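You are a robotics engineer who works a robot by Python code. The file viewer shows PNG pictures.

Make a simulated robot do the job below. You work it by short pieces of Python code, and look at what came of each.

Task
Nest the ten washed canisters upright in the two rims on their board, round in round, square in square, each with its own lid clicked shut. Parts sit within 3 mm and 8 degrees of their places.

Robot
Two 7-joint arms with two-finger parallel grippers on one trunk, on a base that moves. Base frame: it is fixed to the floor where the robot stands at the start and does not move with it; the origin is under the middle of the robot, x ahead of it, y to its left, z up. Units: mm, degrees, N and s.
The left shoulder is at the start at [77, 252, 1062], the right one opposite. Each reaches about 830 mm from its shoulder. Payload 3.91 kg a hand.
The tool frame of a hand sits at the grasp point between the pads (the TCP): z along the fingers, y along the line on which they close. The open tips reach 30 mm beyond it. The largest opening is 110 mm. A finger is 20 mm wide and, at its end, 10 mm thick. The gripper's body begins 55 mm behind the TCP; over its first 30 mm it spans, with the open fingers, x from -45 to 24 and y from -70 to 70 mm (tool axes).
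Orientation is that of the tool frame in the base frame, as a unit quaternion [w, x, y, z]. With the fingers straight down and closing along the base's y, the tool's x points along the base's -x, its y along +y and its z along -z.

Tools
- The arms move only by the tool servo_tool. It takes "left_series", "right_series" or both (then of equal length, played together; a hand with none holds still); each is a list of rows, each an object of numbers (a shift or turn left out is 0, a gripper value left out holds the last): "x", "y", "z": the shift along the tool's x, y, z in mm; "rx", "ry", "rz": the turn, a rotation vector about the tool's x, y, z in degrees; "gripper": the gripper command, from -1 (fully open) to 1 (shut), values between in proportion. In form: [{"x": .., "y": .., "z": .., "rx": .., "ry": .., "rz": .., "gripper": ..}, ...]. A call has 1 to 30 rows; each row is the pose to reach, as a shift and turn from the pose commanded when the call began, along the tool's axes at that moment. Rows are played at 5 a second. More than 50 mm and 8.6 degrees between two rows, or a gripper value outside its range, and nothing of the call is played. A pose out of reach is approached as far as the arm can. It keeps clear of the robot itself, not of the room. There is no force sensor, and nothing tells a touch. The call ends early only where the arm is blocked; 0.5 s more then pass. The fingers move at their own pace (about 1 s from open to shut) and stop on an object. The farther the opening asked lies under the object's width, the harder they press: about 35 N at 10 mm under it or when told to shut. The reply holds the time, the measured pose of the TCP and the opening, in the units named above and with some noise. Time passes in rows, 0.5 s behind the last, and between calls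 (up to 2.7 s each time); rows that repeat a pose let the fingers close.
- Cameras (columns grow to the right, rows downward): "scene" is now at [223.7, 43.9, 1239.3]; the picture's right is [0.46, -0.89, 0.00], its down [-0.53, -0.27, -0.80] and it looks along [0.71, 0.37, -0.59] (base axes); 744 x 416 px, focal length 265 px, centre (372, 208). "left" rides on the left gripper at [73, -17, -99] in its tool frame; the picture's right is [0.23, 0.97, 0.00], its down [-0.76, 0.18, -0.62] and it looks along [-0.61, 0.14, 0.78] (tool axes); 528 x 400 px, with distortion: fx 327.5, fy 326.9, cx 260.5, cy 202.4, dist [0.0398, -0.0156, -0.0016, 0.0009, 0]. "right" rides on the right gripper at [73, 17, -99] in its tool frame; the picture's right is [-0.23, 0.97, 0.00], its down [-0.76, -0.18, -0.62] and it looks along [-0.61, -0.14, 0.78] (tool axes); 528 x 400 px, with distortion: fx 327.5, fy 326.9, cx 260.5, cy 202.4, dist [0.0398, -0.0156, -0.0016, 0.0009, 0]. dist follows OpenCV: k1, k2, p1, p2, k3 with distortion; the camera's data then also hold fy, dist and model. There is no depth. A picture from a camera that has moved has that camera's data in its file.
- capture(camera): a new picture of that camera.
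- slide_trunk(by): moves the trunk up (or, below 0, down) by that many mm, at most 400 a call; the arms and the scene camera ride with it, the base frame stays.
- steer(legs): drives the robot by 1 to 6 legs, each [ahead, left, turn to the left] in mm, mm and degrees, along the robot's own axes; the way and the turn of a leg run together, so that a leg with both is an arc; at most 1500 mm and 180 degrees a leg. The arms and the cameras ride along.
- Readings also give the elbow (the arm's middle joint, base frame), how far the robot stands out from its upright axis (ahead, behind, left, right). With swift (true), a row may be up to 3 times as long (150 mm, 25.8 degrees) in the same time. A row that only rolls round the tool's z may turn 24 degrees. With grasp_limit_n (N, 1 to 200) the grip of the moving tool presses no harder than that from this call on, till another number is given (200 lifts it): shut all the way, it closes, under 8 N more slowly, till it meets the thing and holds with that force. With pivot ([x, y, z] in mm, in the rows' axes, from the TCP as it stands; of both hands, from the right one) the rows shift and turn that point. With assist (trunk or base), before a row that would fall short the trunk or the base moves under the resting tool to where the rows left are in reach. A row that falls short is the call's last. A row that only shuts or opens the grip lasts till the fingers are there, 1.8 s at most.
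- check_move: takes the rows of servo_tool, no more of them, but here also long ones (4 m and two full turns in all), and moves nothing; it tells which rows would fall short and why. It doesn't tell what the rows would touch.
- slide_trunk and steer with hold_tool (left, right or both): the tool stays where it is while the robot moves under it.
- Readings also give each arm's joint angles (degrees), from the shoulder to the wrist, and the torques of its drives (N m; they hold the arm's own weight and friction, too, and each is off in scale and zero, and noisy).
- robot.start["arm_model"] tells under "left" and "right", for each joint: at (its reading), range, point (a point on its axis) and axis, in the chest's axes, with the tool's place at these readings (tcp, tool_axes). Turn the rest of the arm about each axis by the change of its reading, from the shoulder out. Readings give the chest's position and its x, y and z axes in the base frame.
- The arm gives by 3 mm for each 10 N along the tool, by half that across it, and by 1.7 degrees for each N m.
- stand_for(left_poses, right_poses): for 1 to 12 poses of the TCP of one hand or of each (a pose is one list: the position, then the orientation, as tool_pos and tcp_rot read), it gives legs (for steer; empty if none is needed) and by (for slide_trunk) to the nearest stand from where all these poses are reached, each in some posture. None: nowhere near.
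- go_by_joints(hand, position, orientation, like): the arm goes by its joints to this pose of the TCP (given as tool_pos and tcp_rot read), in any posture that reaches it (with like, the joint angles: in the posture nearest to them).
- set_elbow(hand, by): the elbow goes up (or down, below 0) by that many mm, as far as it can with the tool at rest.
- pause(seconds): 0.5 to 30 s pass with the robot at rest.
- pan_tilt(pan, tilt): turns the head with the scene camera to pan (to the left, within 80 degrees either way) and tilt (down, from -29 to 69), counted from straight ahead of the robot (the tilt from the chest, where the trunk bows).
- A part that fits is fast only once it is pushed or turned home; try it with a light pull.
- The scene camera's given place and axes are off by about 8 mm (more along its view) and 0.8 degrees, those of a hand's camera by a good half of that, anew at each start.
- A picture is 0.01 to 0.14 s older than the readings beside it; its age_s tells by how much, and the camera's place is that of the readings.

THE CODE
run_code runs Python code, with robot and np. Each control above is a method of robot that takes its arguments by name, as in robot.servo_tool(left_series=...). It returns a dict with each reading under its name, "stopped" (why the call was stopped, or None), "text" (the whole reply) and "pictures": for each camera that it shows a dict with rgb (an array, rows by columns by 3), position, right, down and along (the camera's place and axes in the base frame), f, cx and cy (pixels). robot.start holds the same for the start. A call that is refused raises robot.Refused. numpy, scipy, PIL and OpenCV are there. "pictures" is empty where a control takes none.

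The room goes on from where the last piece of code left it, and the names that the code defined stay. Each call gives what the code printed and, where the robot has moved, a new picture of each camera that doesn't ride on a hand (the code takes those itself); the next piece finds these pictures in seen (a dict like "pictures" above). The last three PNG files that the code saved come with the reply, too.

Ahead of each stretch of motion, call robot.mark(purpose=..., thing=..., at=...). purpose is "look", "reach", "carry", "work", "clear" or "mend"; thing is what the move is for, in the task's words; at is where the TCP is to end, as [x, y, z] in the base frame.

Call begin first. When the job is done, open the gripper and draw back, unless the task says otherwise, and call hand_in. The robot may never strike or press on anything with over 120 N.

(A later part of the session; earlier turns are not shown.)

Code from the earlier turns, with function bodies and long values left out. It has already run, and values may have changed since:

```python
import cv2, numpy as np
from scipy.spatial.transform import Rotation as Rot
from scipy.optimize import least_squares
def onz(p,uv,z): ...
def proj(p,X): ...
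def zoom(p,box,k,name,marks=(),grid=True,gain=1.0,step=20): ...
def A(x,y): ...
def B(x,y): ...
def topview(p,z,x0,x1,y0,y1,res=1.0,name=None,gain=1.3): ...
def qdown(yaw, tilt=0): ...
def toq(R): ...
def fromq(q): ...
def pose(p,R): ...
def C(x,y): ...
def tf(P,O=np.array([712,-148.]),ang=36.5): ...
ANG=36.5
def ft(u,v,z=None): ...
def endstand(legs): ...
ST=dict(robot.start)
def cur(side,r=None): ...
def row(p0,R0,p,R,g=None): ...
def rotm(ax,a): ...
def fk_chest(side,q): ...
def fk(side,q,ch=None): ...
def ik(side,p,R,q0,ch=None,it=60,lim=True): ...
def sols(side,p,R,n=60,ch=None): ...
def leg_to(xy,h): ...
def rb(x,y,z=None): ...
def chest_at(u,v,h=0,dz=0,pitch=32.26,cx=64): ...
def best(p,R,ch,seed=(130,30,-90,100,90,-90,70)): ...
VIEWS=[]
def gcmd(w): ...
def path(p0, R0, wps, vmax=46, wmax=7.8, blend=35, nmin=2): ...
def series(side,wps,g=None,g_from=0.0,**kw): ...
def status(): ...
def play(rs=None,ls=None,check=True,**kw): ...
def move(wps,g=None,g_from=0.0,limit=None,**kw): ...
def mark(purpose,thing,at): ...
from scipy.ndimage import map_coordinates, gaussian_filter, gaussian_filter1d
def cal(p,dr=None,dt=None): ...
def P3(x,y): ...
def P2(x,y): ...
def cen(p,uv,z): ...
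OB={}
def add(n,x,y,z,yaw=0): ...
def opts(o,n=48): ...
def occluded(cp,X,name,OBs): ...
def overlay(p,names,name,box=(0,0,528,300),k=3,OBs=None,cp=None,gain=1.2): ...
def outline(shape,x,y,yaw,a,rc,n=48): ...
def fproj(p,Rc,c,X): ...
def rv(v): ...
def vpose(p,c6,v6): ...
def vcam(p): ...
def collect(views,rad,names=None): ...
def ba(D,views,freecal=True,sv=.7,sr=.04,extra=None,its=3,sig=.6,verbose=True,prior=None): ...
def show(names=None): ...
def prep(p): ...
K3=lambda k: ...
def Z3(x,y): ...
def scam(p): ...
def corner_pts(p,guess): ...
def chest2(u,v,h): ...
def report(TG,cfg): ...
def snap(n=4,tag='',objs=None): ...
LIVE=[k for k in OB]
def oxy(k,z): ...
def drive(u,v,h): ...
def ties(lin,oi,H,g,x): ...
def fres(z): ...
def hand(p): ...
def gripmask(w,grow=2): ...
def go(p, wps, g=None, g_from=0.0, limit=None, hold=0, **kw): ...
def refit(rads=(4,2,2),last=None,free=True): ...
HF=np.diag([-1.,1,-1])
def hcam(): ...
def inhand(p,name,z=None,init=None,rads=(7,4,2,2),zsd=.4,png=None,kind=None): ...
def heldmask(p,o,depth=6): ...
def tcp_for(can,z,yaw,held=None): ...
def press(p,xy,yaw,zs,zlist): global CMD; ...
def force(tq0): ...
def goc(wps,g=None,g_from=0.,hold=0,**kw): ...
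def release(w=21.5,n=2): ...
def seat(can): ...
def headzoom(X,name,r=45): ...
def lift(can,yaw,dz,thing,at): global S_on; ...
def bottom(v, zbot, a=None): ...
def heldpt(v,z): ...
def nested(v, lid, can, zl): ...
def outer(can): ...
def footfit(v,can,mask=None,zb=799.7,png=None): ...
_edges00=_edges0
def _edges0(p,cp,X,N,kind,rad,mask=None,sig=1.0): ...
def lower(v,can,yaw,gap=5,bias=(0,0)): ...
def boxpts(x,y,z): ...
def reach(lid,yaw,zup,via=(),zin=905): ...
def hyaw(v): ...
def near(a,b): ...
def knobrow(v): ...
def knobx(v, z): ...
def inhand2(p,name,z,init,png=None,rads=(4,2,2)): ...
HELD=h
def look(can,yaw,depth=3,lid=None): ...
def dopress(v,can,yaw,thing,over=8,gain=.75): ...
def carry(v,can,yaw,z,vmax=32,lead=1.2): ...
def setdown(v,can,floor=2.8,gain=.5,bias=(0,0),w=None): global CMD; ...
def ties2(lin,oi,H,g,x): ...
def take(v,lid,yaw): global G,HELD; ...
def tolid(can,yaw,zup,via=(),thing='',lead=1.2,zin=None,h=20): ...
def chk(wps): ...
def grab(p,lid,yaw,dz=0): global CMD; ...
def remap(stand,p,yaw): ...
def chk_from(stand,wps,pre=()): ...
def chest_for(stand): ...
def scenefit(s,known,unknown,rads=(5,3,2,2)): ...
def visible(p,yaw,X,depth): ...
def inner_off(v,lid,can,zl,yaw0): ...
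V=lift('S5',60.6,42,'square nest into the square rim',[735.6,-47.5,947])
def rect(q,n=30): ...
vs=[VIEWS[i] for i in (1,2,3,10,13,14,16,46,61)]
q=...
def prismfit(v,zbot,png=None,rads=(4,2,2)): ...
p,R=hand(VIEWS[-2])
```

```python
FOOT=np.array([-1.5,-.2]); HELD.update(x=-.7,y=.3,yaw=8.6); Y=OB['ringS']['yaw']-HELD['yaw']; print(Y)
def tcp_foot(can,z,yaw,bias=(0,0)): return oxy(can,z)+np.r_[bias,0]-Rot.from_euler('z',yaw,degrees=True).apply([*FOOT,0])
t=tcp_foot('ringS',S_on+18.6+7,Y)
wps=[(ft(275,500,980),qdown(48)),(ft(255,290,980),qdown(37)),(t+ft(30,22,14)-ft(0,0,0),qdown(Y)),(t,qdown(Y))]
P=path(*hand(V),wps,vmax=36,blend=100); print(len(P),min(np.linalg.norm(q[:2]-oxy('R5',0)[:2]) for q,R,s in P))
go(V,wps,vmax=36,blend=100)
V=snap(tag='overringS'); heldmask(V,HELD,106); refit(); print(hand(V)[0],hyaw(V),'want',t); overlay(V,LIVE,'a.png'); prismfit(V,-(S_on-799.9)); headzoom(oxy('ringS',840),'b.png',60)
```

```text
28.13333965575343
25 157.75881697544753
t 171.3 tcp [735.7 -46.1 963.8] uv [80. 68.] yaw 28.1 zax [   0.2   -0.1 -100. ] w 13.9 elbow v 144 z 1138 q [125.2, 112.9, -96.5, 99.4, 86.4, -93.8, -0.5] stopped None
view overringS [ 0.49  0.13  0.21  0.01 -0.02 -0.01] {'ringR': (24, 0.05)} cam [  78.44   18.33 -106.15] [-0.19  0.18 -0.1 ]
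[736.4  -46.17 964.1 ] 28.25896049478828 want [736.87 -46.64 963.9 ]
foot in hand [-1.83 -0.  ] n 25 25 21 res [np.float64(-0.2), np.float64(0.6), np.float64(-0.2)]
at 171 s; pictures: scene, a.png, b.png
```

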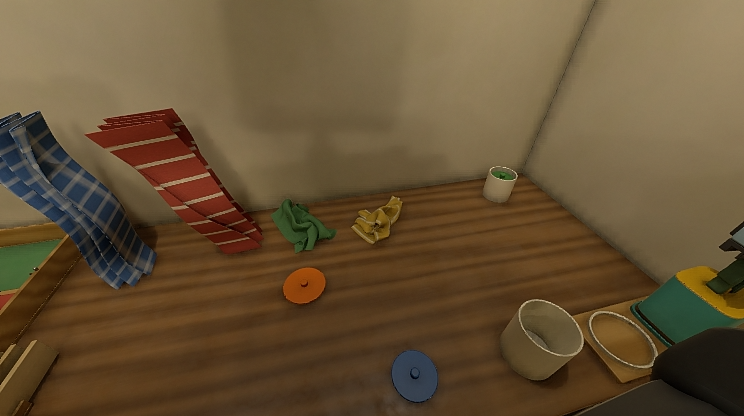

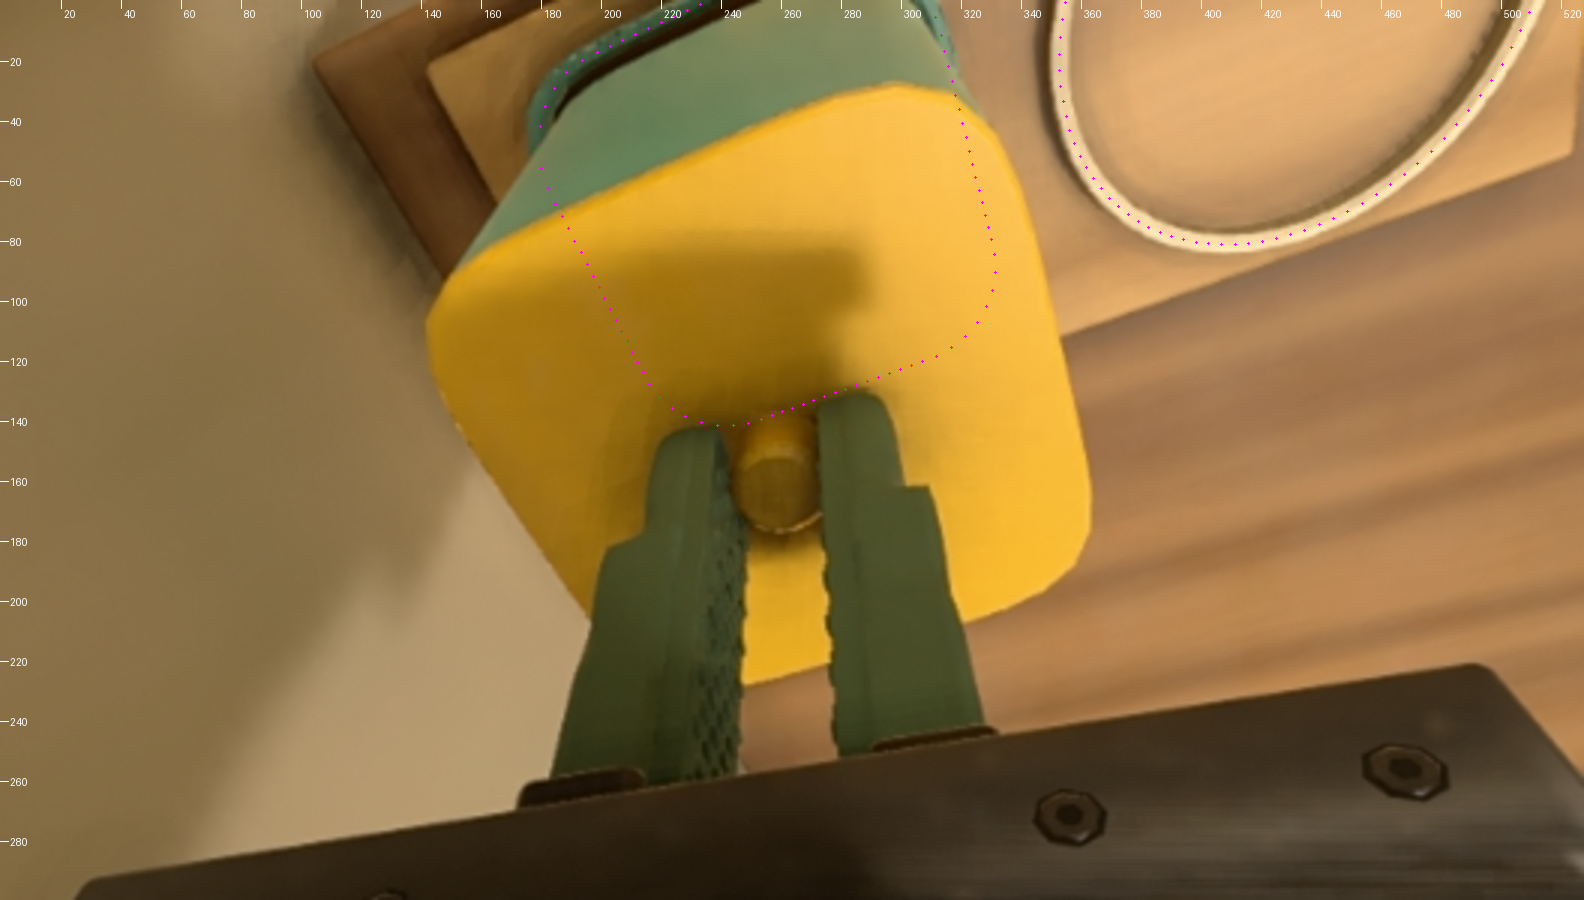

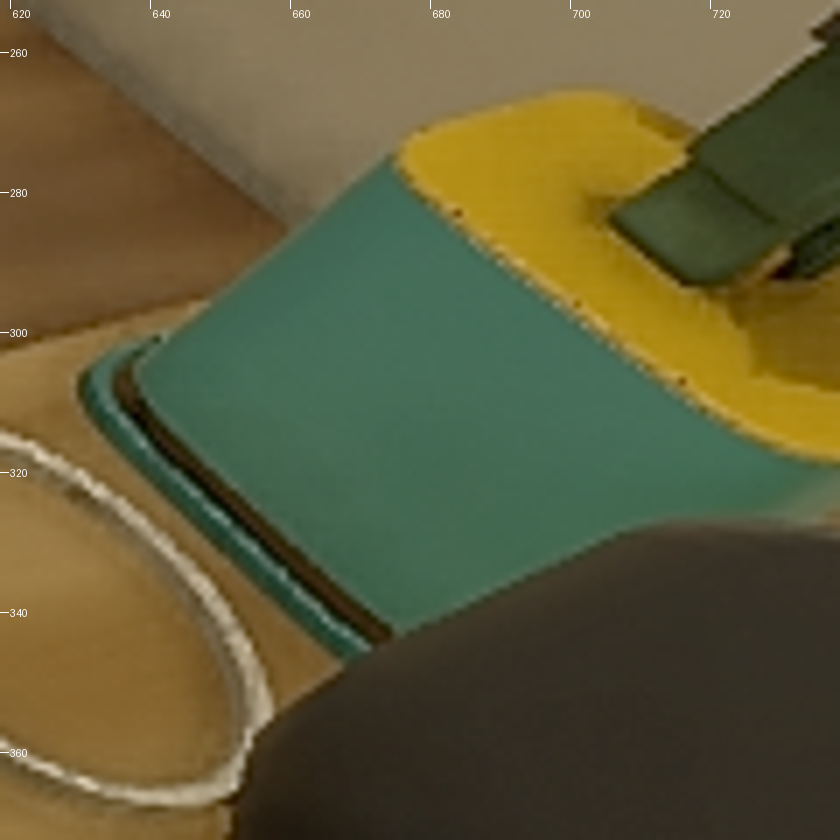

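```python
FOOT=np.array([-1.75,-.1])
def footw(v): 
    p,R=hand(v); return p+R.apply(HF@np.r_[FOOT,-(S_on-799.9)])
f=footw(V); print(f,tf(f)-tf(oxy('ringS',0)),'yaw',hyaw(V)+HELD['yaw']-OB['ringS']['yaw'], hand(V)[1].apply([0,0,1]))
o=OB['ringS']; cp=vcam(V)
zoom(V,(160,0,330,70),8,'a.png',marks=[proj(cp,opts(dict(o,a=o['a']-2,rc=o['rc']-2),192)[0]),proj(cp,opts(dict(o,a=o['a']+2,rc=o['rc']+2),192)[0])],gain=1.6)
```

```text
[735.08 -47.09 825.7 ] [-0.12  0.68] yaw 0.13071403265558246 [ 0. -0. -1.]
at 171 s; pictures: a.png
```

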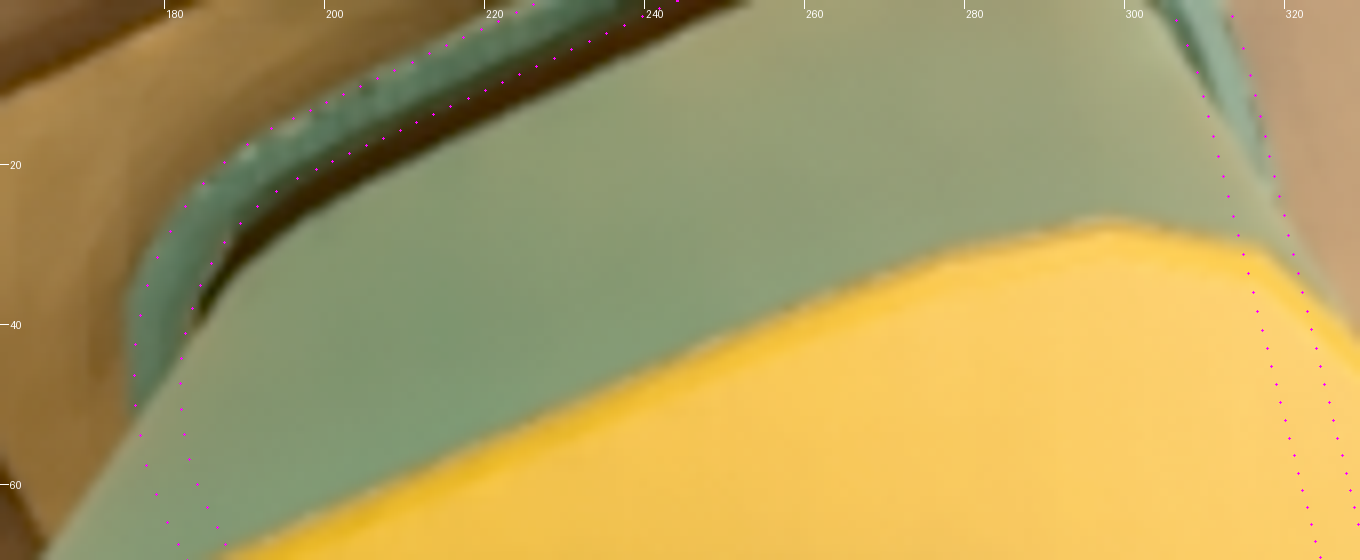

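```python
p0,R0=hand(V); d=ft(-.4,-.7,0)-ft(0,0,0)
rs=[row(p0,R0,p0+d+[0,0,-2],R0),row(p0,R0,p0+d+[0,0,-7],R0),row(p0,R0,p0+d+[0,0,-12.2],R0)]
tq0=np.array(ST['right_joint torques']); play(rs); print(force(tq0))
V=snap(tag='inringS'); heldmask(V,HELD,106); refit(); print(hand(V)[0],hyaw(V)); prismfit(V,-(S_on-799.9)); f=footw(V); print(f,tf(f)-tf(oxy('ringS',0)))
o=OB['ringS']; cp=vcam(V)
zoom(V,(160,0,330,70),8,'a.png',marks=[proj(cp,opts(dict(o,a=o['a']-2,rc=o['rc']-2),192)[0]),proj(cp,opts(dict(o,a=o['a']+2,rc=o['rc']+2),192)[0])],gain=1.6); headzoom(oxy('ringS',840),'b.png',60)
```

```text
t 172.4 tcp [736.9 -46.  951.9] uv [81. 67.] yaw 28.1 zax [   0.2   -0.1 -100. ] w 13.9 elbow v 144 z 1136 q [124.6, 113.0, -98.1, 99.2, 86.3, -91.5, -0.6] stopped None
[ 0.69 -0.15 -0.34]
view inringS [ 0.1  -0.48 -0.16 -0.02 -0.   -0.  ] {'ringR': (24, 0.2)} cam [  78.44   18.31 -106.15] [-0.19  0.17 -0.1 ]
[736.97 -45.9  951.75] 28.219278751132094
foot in hand [-1.78  0.01] n 25 25 22 res [np.float64(-0.21), np.float64(0.6), np.float64(-0.19)]
[735.55 -46.93 813.35] [0.34 0.48]
at 172 s; pictures: scene, a.png, b.png
```

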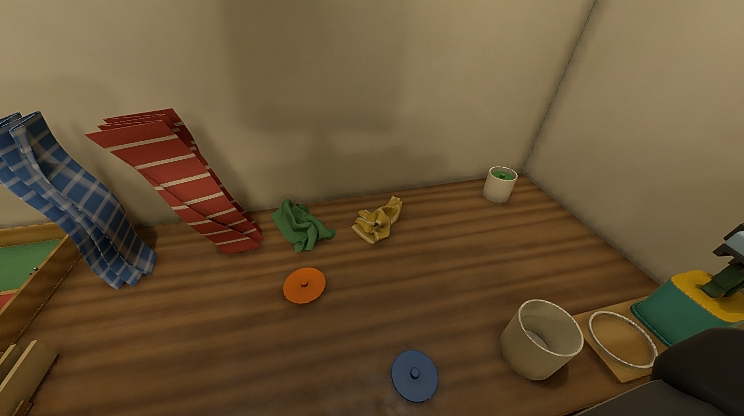

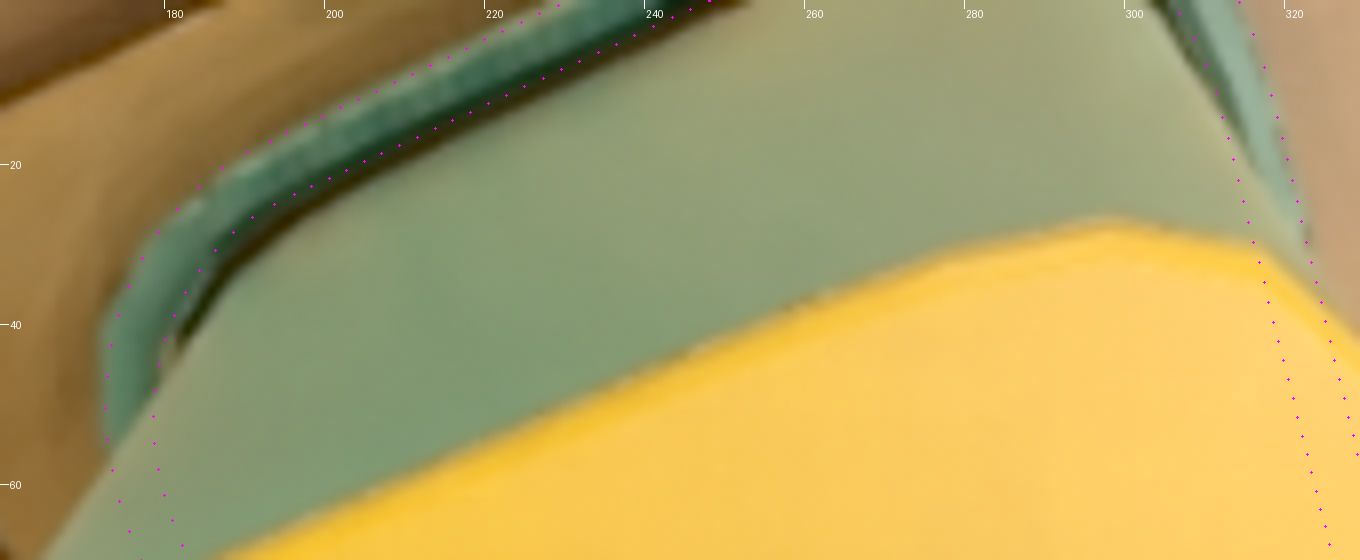

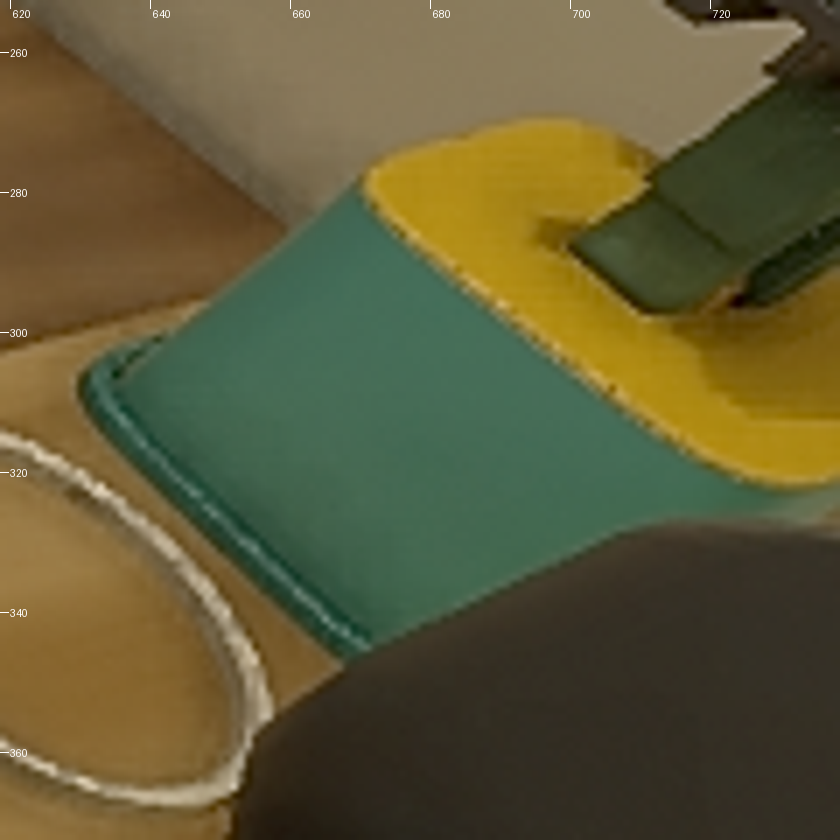

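```python
p0,R0=hand(V); d=ft(-1.4,0,0)-ft(0,0,0); t=p0+d; t[2]=S_on+10.4-1.4
rs=[row(p0,R0,p0+d+[0,0,-.8],R0),row(p0,R0,p0+d+[0,0,-1.6],R0),row(p0,R0,t,R0)]; rs+=[rs[-1],dict(rs[-1],gripper=gcmd(24))]
play(rs); CMD=(t,R0)
V=snap(tag='setS5'); heldmask(V,HELD,106); refit(); print(hand(V)[0],hyaw(V)); h=inhand2(V,'SL5',915.4-hand(V)[0][2],dict(x=HELD['x'],y=HELD['y'],yaw=HELD['yaw'])); q=prismfit(V,810.4-hand(V)[0][2])
p,R=hand(V); f=p+R.apply(HF@np.r_[q,810.4-p[2]]); print('foot',tf(f)-tf(oxy('ringS',0)),'lid',tf(p+R.apply(HF@np.r_[h['x'],h['y'],h['z']]))-tf(oxy('ringS',0)))
o=OB['ringS']; cp=vcam(V)
zoom(V,(130,0,380,240),4,'a.png',marks=[proj(cp,opts(dict(o,a=o['a']-2,rc=o['rc']-2),192)[0]),proj(cp,opts(dict(o,a=o['a']+2,rc=o['rc']+2),192)[0])],gain=1.3); headzoom(oxy('ringS',840),'b.png',60)
```

```text
t 173.6 tcp [736.5 -48.  947.9] uv [79. 66.] yaw 28.1 zax [   0.4   -0.1 -100. ] w 24.1 elbow v 145 z 1139 q [124.3, 113.3, -98.5, 99.2, 86.3, -90.8, -0.8] stopped None
view setS5 [-0.09 -0.2  -0.06 -0.01  0.    0.  ] {'ringR': (24, 0.05)} cam [  78.45   18.3  -106.15] [-0.19  0.18 -0.1 ]
[735.91 -47.69 948.74] 28.11170209728101
in hand SL5 [-0.68  0.5   9.26] n 59 mad 0.46
foot in hand [-1.04  0.17] n 26 25 22 res [np.float64(-0.25), np.float64(0.8), np.float64(-0.19)]
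foot [-0.57 -0.12] lid [-0.34  0.2 ]
at 174 s; pictures: scene, a.png, b.png
```

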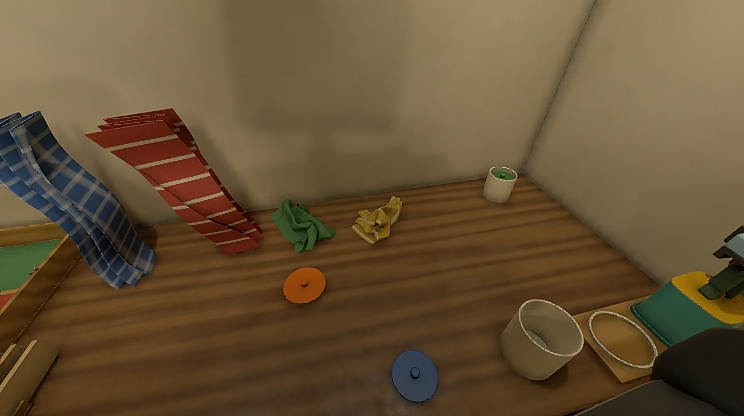

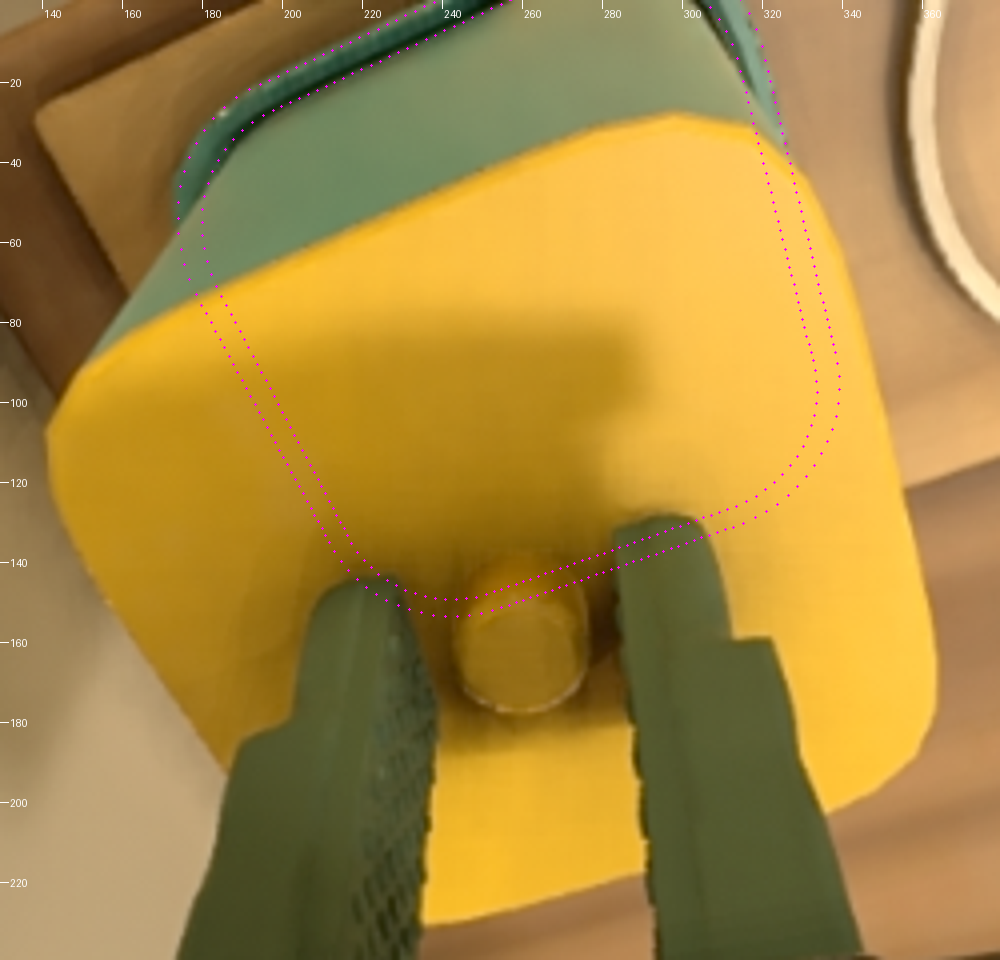

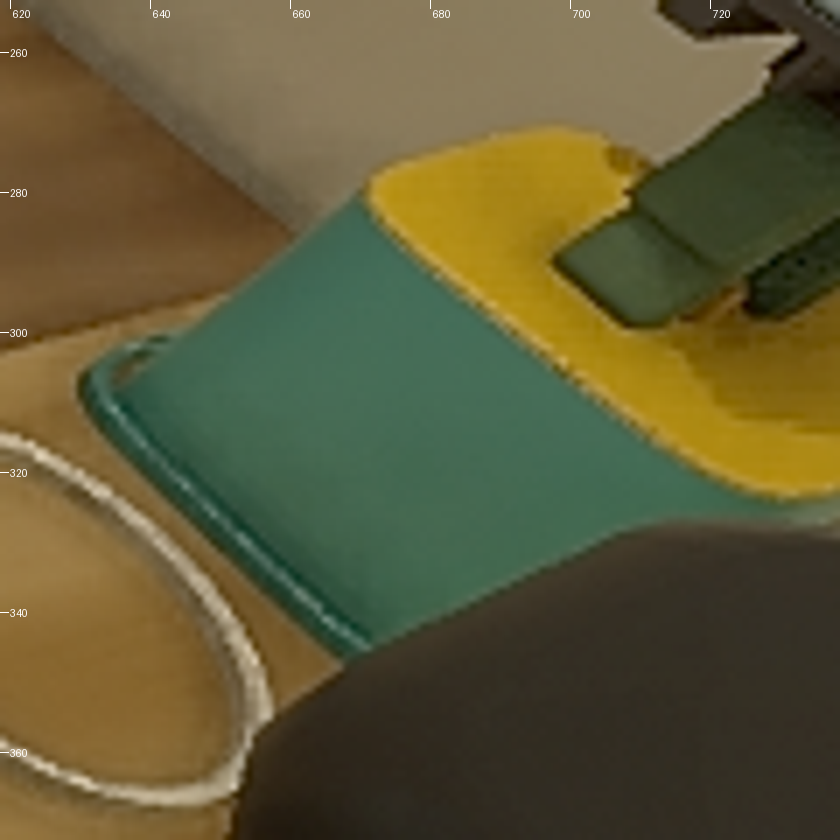

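```python
OB['SL5@']=dict(OB['SL5'],x=735.2,y=-47.5,z=915.4,yaw=37.0)
for st in [(-110,605,20),(-115,630,18),(-118,640,15)]:
    ch=chest_for(st); o=[]
    for z in (917,945,1040):
        b=best(oxy('R4',z),qdown(30),ch); o.append(None if b is None else (z,round(b[0]),round(b[1][3]),round(tf(fk('right',b[1],ch)[2][3])[1])))
    print(st,o)
mark('reach','lid of the fourth round canister',oxy('RL4',839.5))
V=reach('RL4',36,985,via=[(ft(175,380,985),qdown(32))],zin=915)
```

```text
(-110, 605, 20) [(917, 35, 65, 131), (945, 32, 66, 130), (1040, 21, 64, 133)]
(-115, 630, 18) [(917, 35, 57, 162), (945, 33, 57, 160), (1040, 22, 56, 165)]
(-118, 640, 15) [(917, 35, 49, 182), (945, 33, 50, 179), (1040, 24, 48, 185)]
t 177.4 tcp [451.6 393.9 862.9] uv [113. 591.] yaw 35.9 zax [   0.2    0.1 -100. ] w 30.0 elbow v 287 z 1120 q [108.9, 42.2, -105.7, 135.1, 72.4, -79.5, 100.5] stopped None
view reachRL4 [ 0.41  0.13  0.15  0.   -0.01 -0.  ] {'RL4': (35, 0.21)} cam [  78.45   18.28 -106.15] [-0.19  0.18 -0.11]
[451.61 394.1  863.24] [452.17 392.36 840.  ]
RL4    [452.17 392.36 807.49 -16.92  40.59  17.01] uv [113. 589.] [0.21 0.21 0.44 1.35 0.11 3.  ]
at 177 s; pictures: scene, a.png
```

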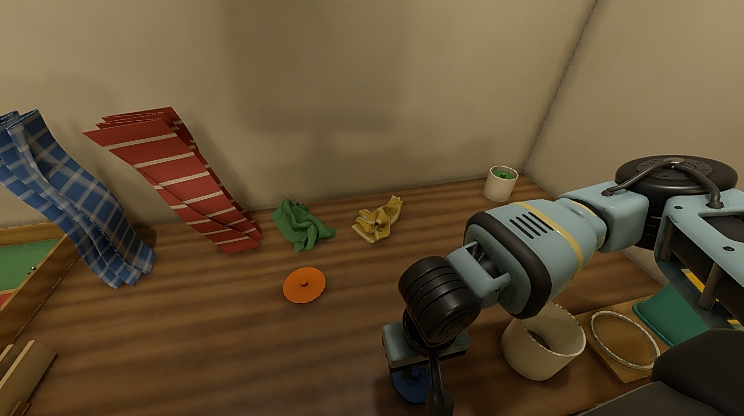

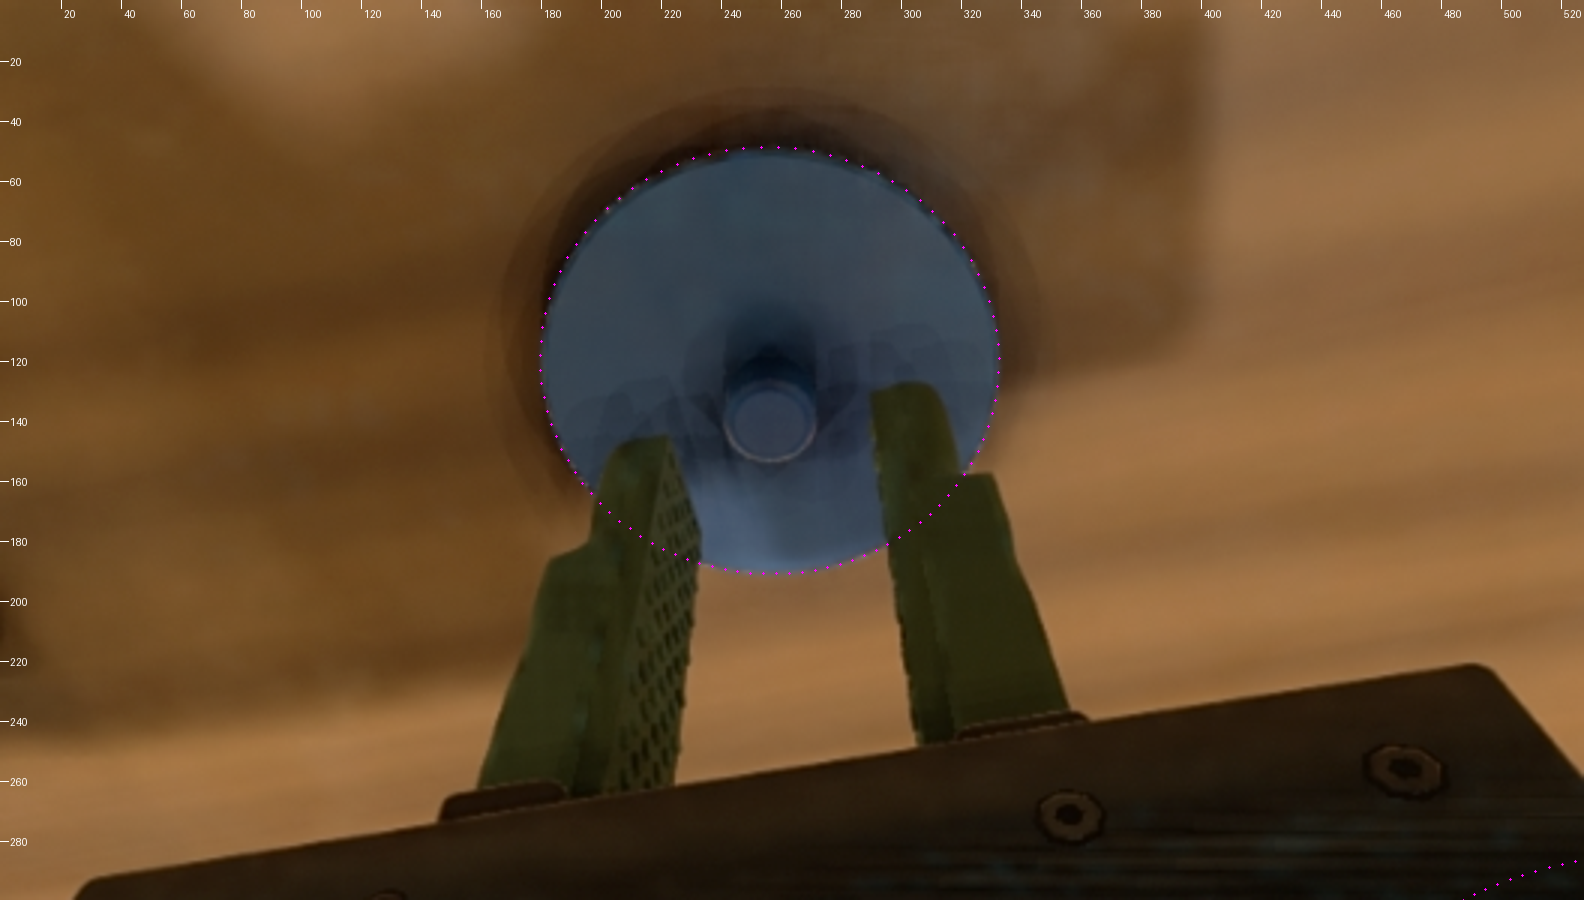

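```python
take(V,'RL4',36)
```

```text
t 178.8 tcp [452.1 393.  837.9] uv [113. 589.] yaw 35.9 zax [   0.1   -0.2 -100. ] w 14.5 elbow v 290 z 1103 q [106.0, 42.0, -107.4, 133.5, 68.5, -78.1, 100.1] stopped None
hand [451.6  392.74 838.57]
in hand RL4 [ -0.12  -0.01 -52.79] n 67 mad 0.40
z -32.0 expected yaw -52.787125147352256 knob -0.34133160726335665
at 179 s; pictures: scene, b.png
```

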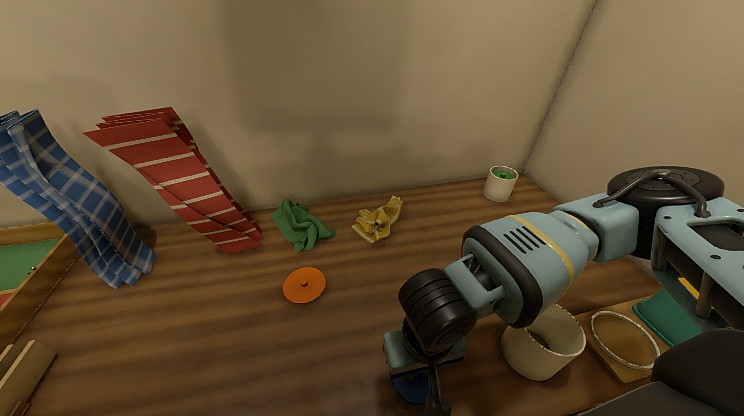

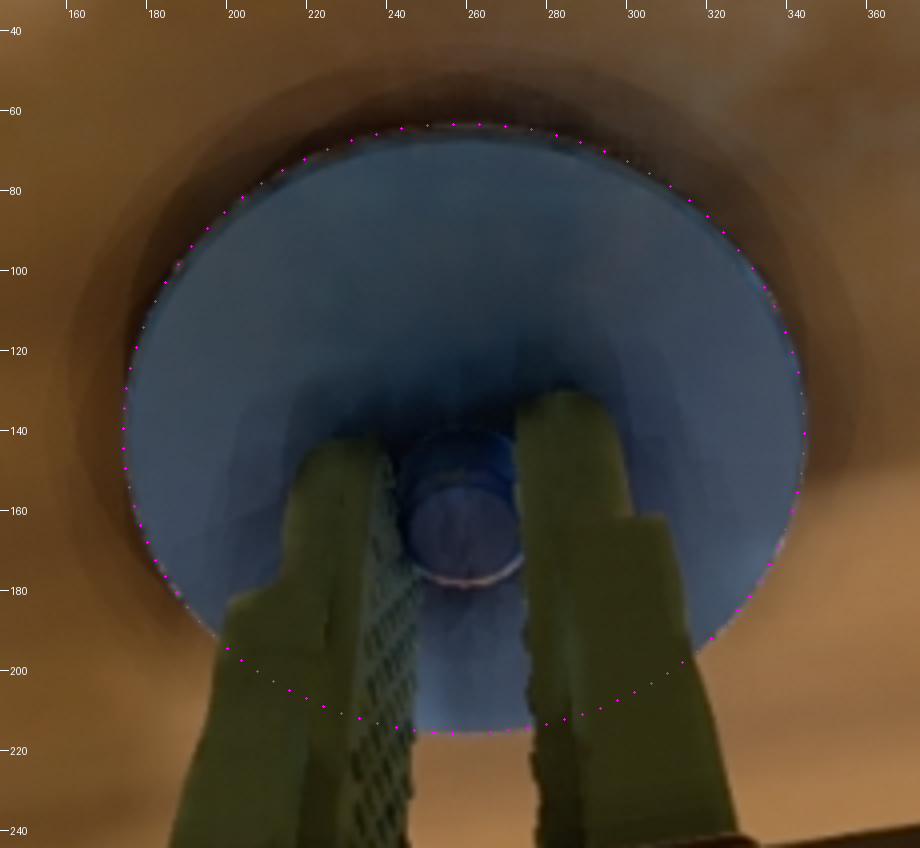

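```python
HELD.update(yaw=0,z=-32.2); mark('carry','lid on the fourth round canister',oxy('R4',seat('R4')))
goc([(np.r_[CMD[0][:2],915],CMD[1]),(ft(250,430,965),qdown(29)),(ft(320,200,965),qdown(22))],blend=60)
drive(-115,630,18)
V=snap(tag='nearR4'); heldmask(V,HELD,6); refit(); show(['R4']); overlay(V,LIVE,'a.png'); print(hand(V)[0],tf(hand(V)[0]))
```

```text
t 182.1 tcp [852.3 201.7 964.5] uv [321. 198.] yaw 22.0 zax [  -0.6    0.1 -100. ] w 14.5 elbow v 176 z 1163 q [120.8, 71.7, -98.0, 77.0, 92.5, -88.1, 24.2] stopped None
base [-109.17  632.87] 18.0
t 184.2 tcp [990.8 374.2 964.9] uv [535. 254.] yaw 35.4 zax [  -0.4   -0.1 -100. ] w 14.5 elbow v 160 z 1164 q [120.8, 71.7, -98.0, 77.1, 92.5, -88.0, 24.3] stopped None
view nearR4 [-0.26 -0.54 -0.04 -0.02  0.01 -0.01] {'R4': (47, 0.14)} cam [  78.47   18.3  -106.14] [-0.19  0.18 -0.11]
R4     [1064.59  295.57  882.83   20.33   38.99   15.51] uv [547. 147.] [0.21 0.19 0.41 2.29 0.07 3.  ]
[990.   373.44 964.59] [533.64 253.8 ]
at 184 s; pictures: scene, a.png
```

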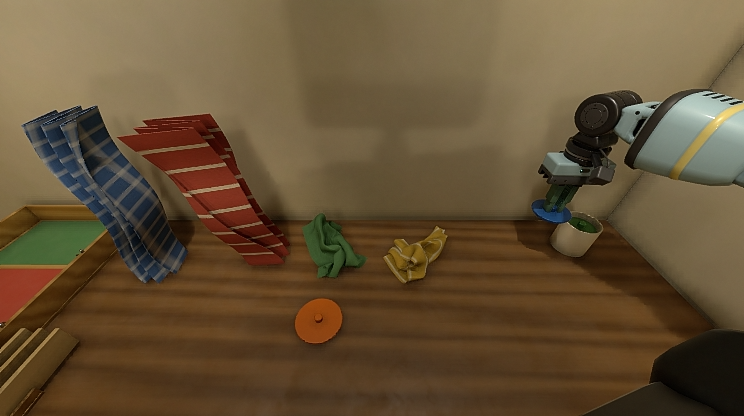

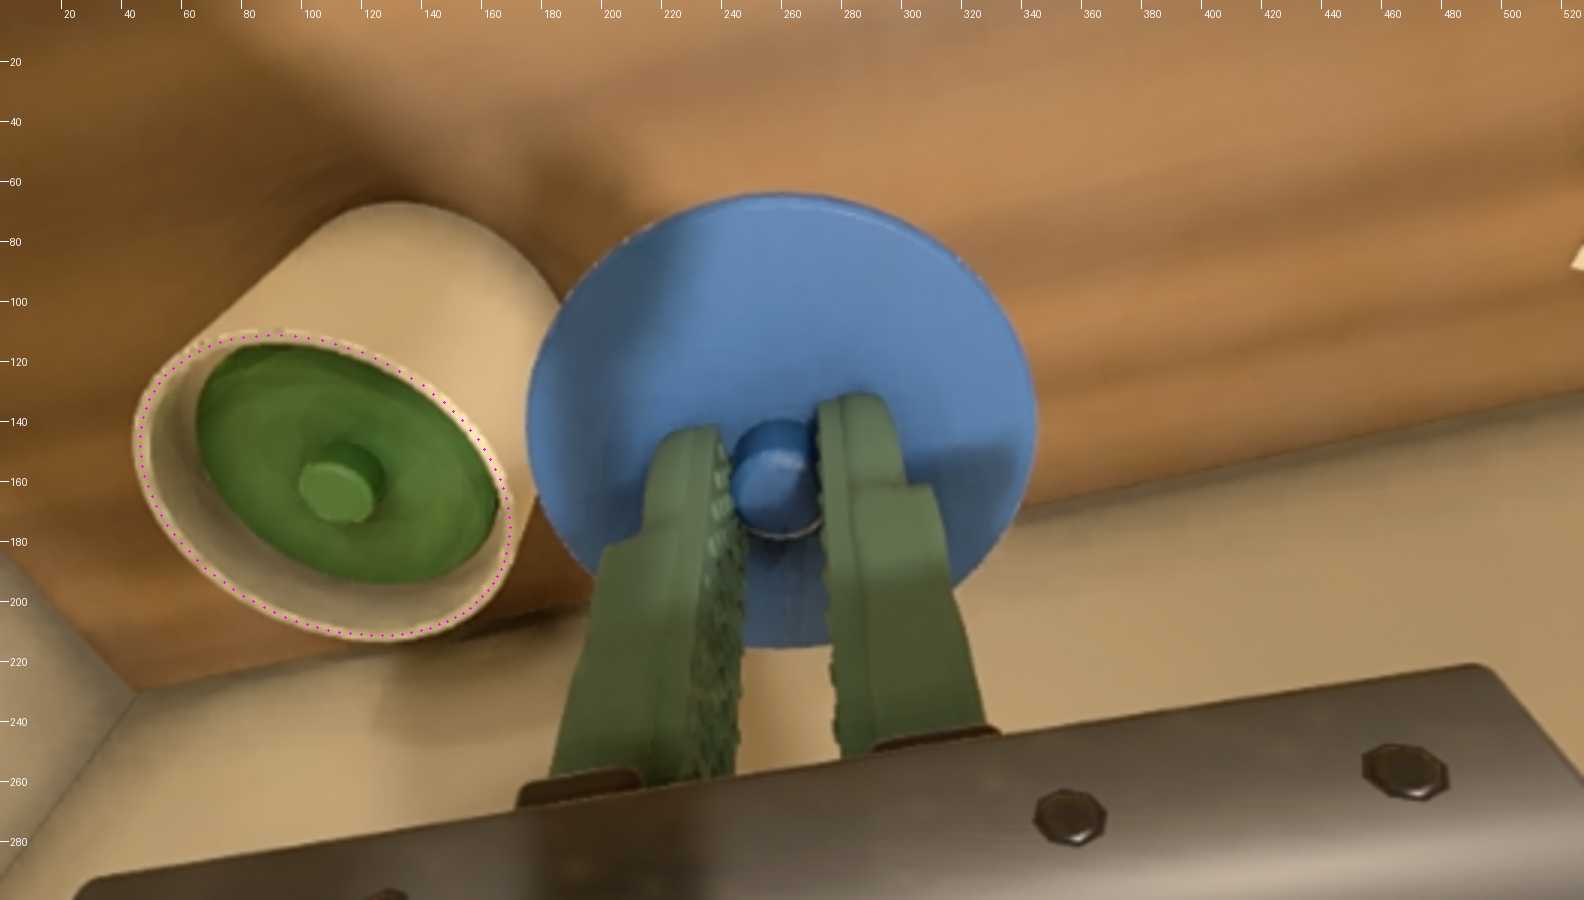

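```python
Y=35.; h=inhand2(V,'RL4',HELD['z'],dict(x=HELD['x'],y=HELD['y'],yaw=0)); HELD.update(x=h['x'],y=h['y'])
t=tcp_for('R4',seat('R4')+20,Y); p0=hand(V)[0]; d=t-p0; d[2]=0; d/=np.linalg.norm(d)
go(V,[(t-d*22+[0,0,14],qdown(Y)),(t-d*.3,qdown(Y))],vmax=32)
V=look('R4',Y,lid='RL4'); footfit(V,'R4')
```

```text
in hand RL4 [0.09 0.17 0.  ] n 68 mad 0.18
t 185.8 tcp [1065.3  295.9  936.2] uv [548. 147.] yaw 35.0 zax [   0.5   -0.3 -100. ] w 14.5 elbow v 159 z 1154 q [115.1, 72.0, -96.0, 57.6, 93.0, -84.8, 4.9] stopped None
in hand RL4 [-0.02  0.13 -0.  ] n 65 mad 0.33
view overR4 [0. 0. 0. 0. 0. 0.] {} cam [  78.47   18.3  -106.14] [-0.19  0.18 -0.11]
hand [1065.04  295.23  936.5 ] yaw 35.0 held at [1065.08  295.28  904.3 ] held yaw 35.0 seat 917.2216141993396
R4     [1064.6   295.57  882.82   20.42   39.     15.51] uv [547. 147.] [0.21 0.19 0.41 2.28 0.06 3.  ]
foot R4 [1065.13  295.79   20.42] rim fit [1064.6   295.57   20.42] 25 0.11
at 186 s; pictures: scene, a.png
```

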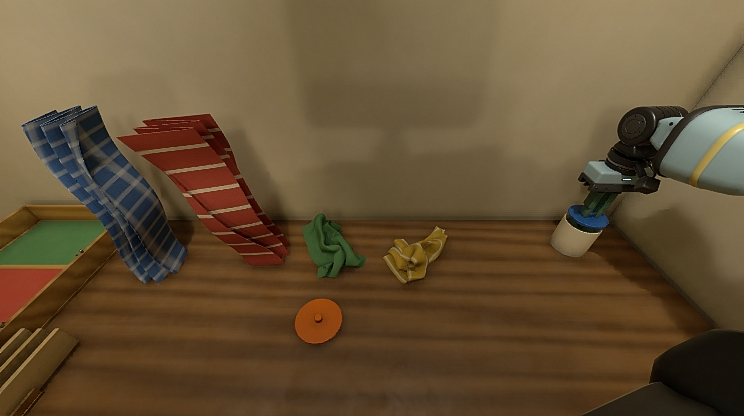

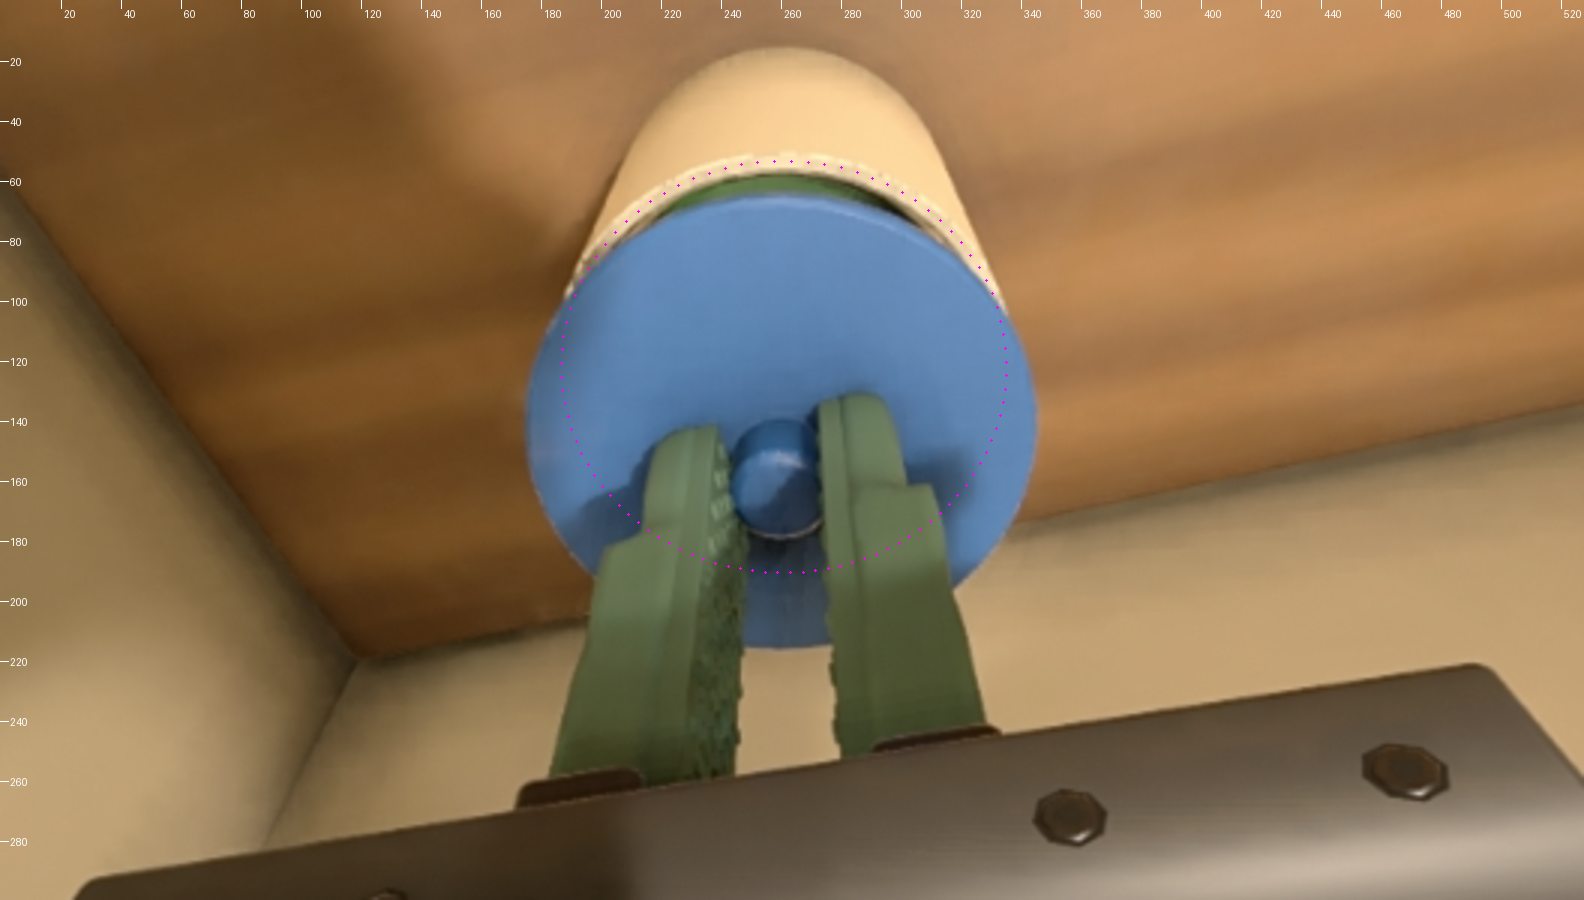

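```python
V=dopress(V,'R4',35,'press the lid on the fourth round canister',gain=.3)
```

```text
shift [-0.5  0.3]
t 187.4 tcp [1064.6  296.9  917.9] uv [548. 148.] yaw 35.0 zax [   0.3    0.5 -100. ] w 14.5 elbow v 161 z 1143 q [112.0, 71.3, -95.7, 56.2, 94.1, -82.1, 4.3] stopped None
force [  1.1    1.95 -16.01]
view pressedR4 [0. 0. 0. 0. 0. 0.] {} cam [  78.47   18.3  -106.14] [-0.19  0.18 -0.11]
hand [1064.39  295.98  917.29] held [1064.33  296.2   885.09] can [1064.59  295.57  885.03]
at 187 s; pictures: scene, a.png, b.png
```

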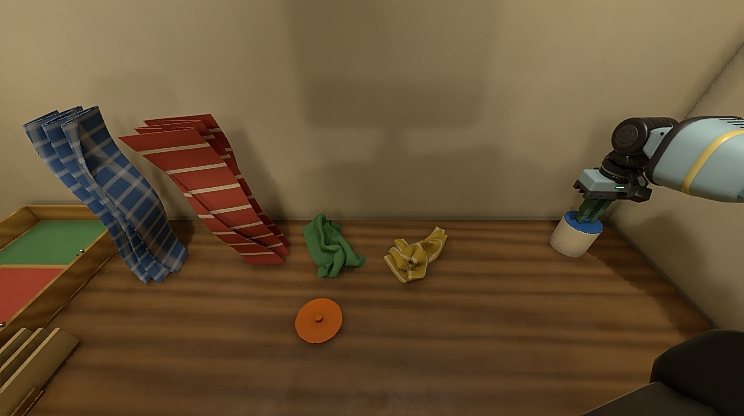

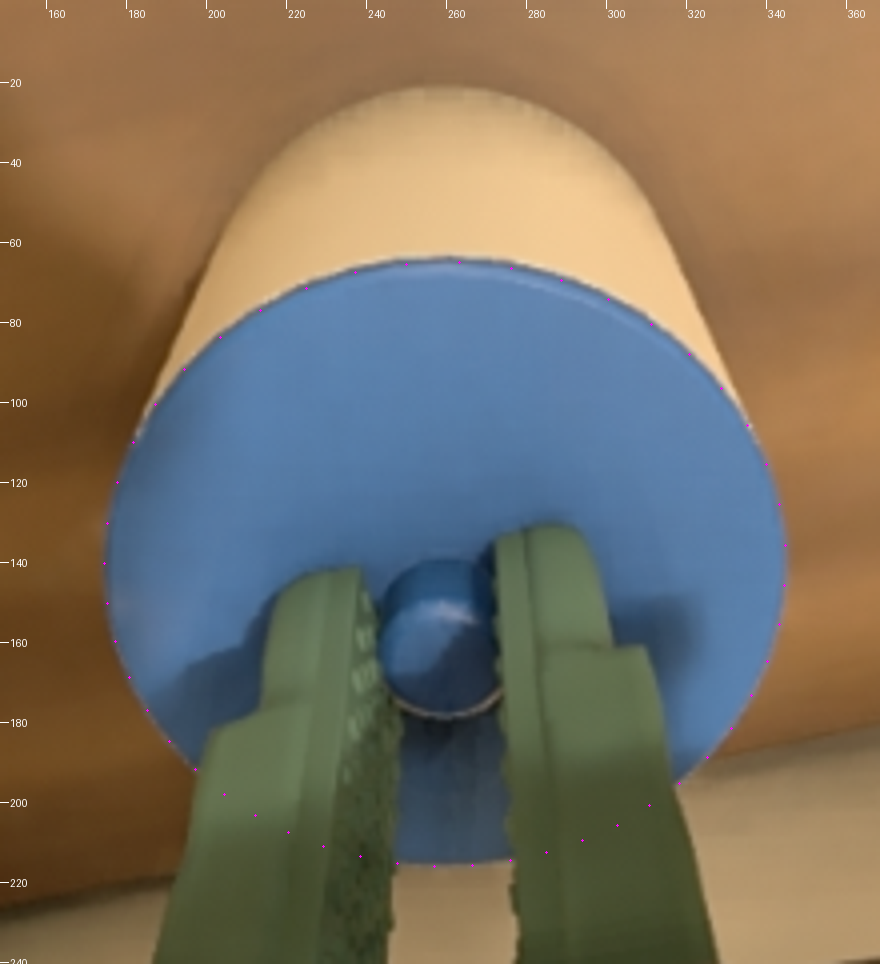

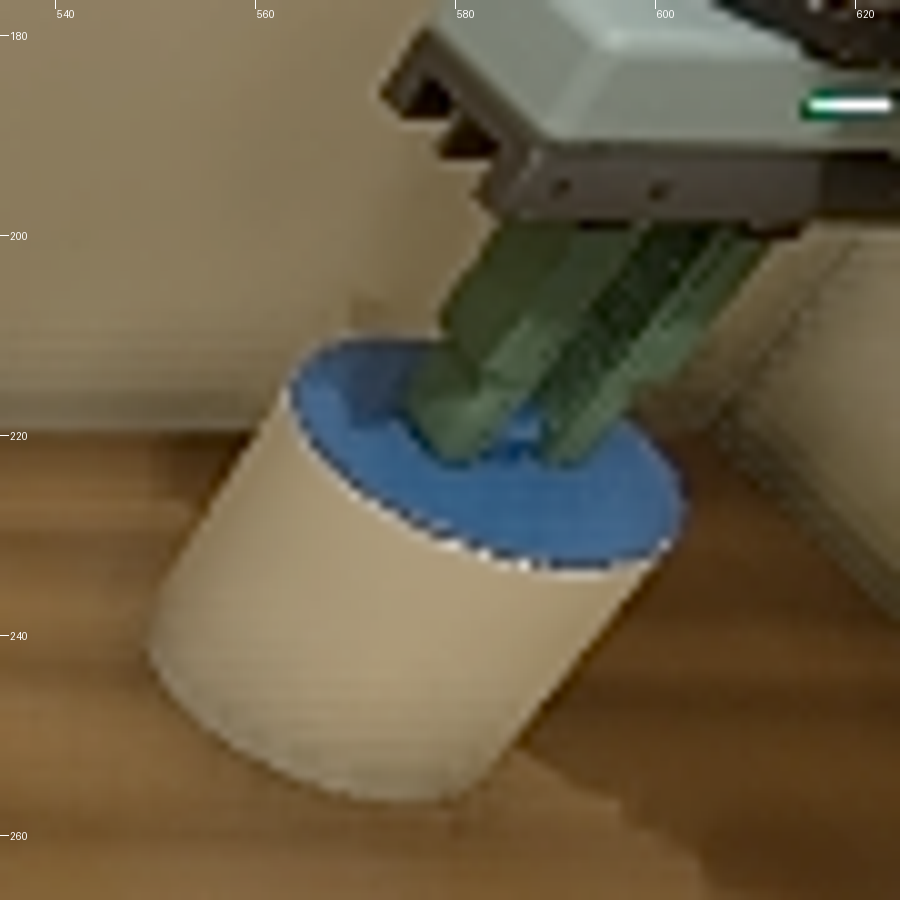

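```python
mark('carry','fourth round canister into the largest round canister',oxy('R5',921)); S_on=hand(VIEWS[-1])[0][2]
goc([(np.r_[CMD[0][:2],S_on+75],qdown(35)),(ft(505,255,S_on+122),qdown(38))],vmax=28,blend=40); LIVE.remove('R4')
V=snap(tag='liftR4'); heldmask(V,HELD,86); refit(); print(hand(V)[0]); overlay(V,LIVE,'a.png'); headzoom(hand(V)[0]-[0,0,60],'b.png',50); bottom(V,-(S_on-799.7))
```

```text
t 189.8 tcp [ 966.1  358.3 1040.8] uv [505. 256.] yaw 37.7 zax [  -0.6    0.4 -100. ] w 14.5 elbow v 145 z 1182 q [127.1, 75.3, -92.7, 83.7, 92.4, -99.3, 25.2] stopped None
view liftR4 [0. 0. 0. 0. 0. 0.] {} cam [  78.47   18.3  -106.14] [-0.19  0.18 -0.11]
[ 966.32  358.09 1040.64]
foot in hand [-0.31  0.02] lid -0.022834304310504018 0.12952603082413103 24 0.05
at 190 s; pictures: scene, a.png, b.png
```

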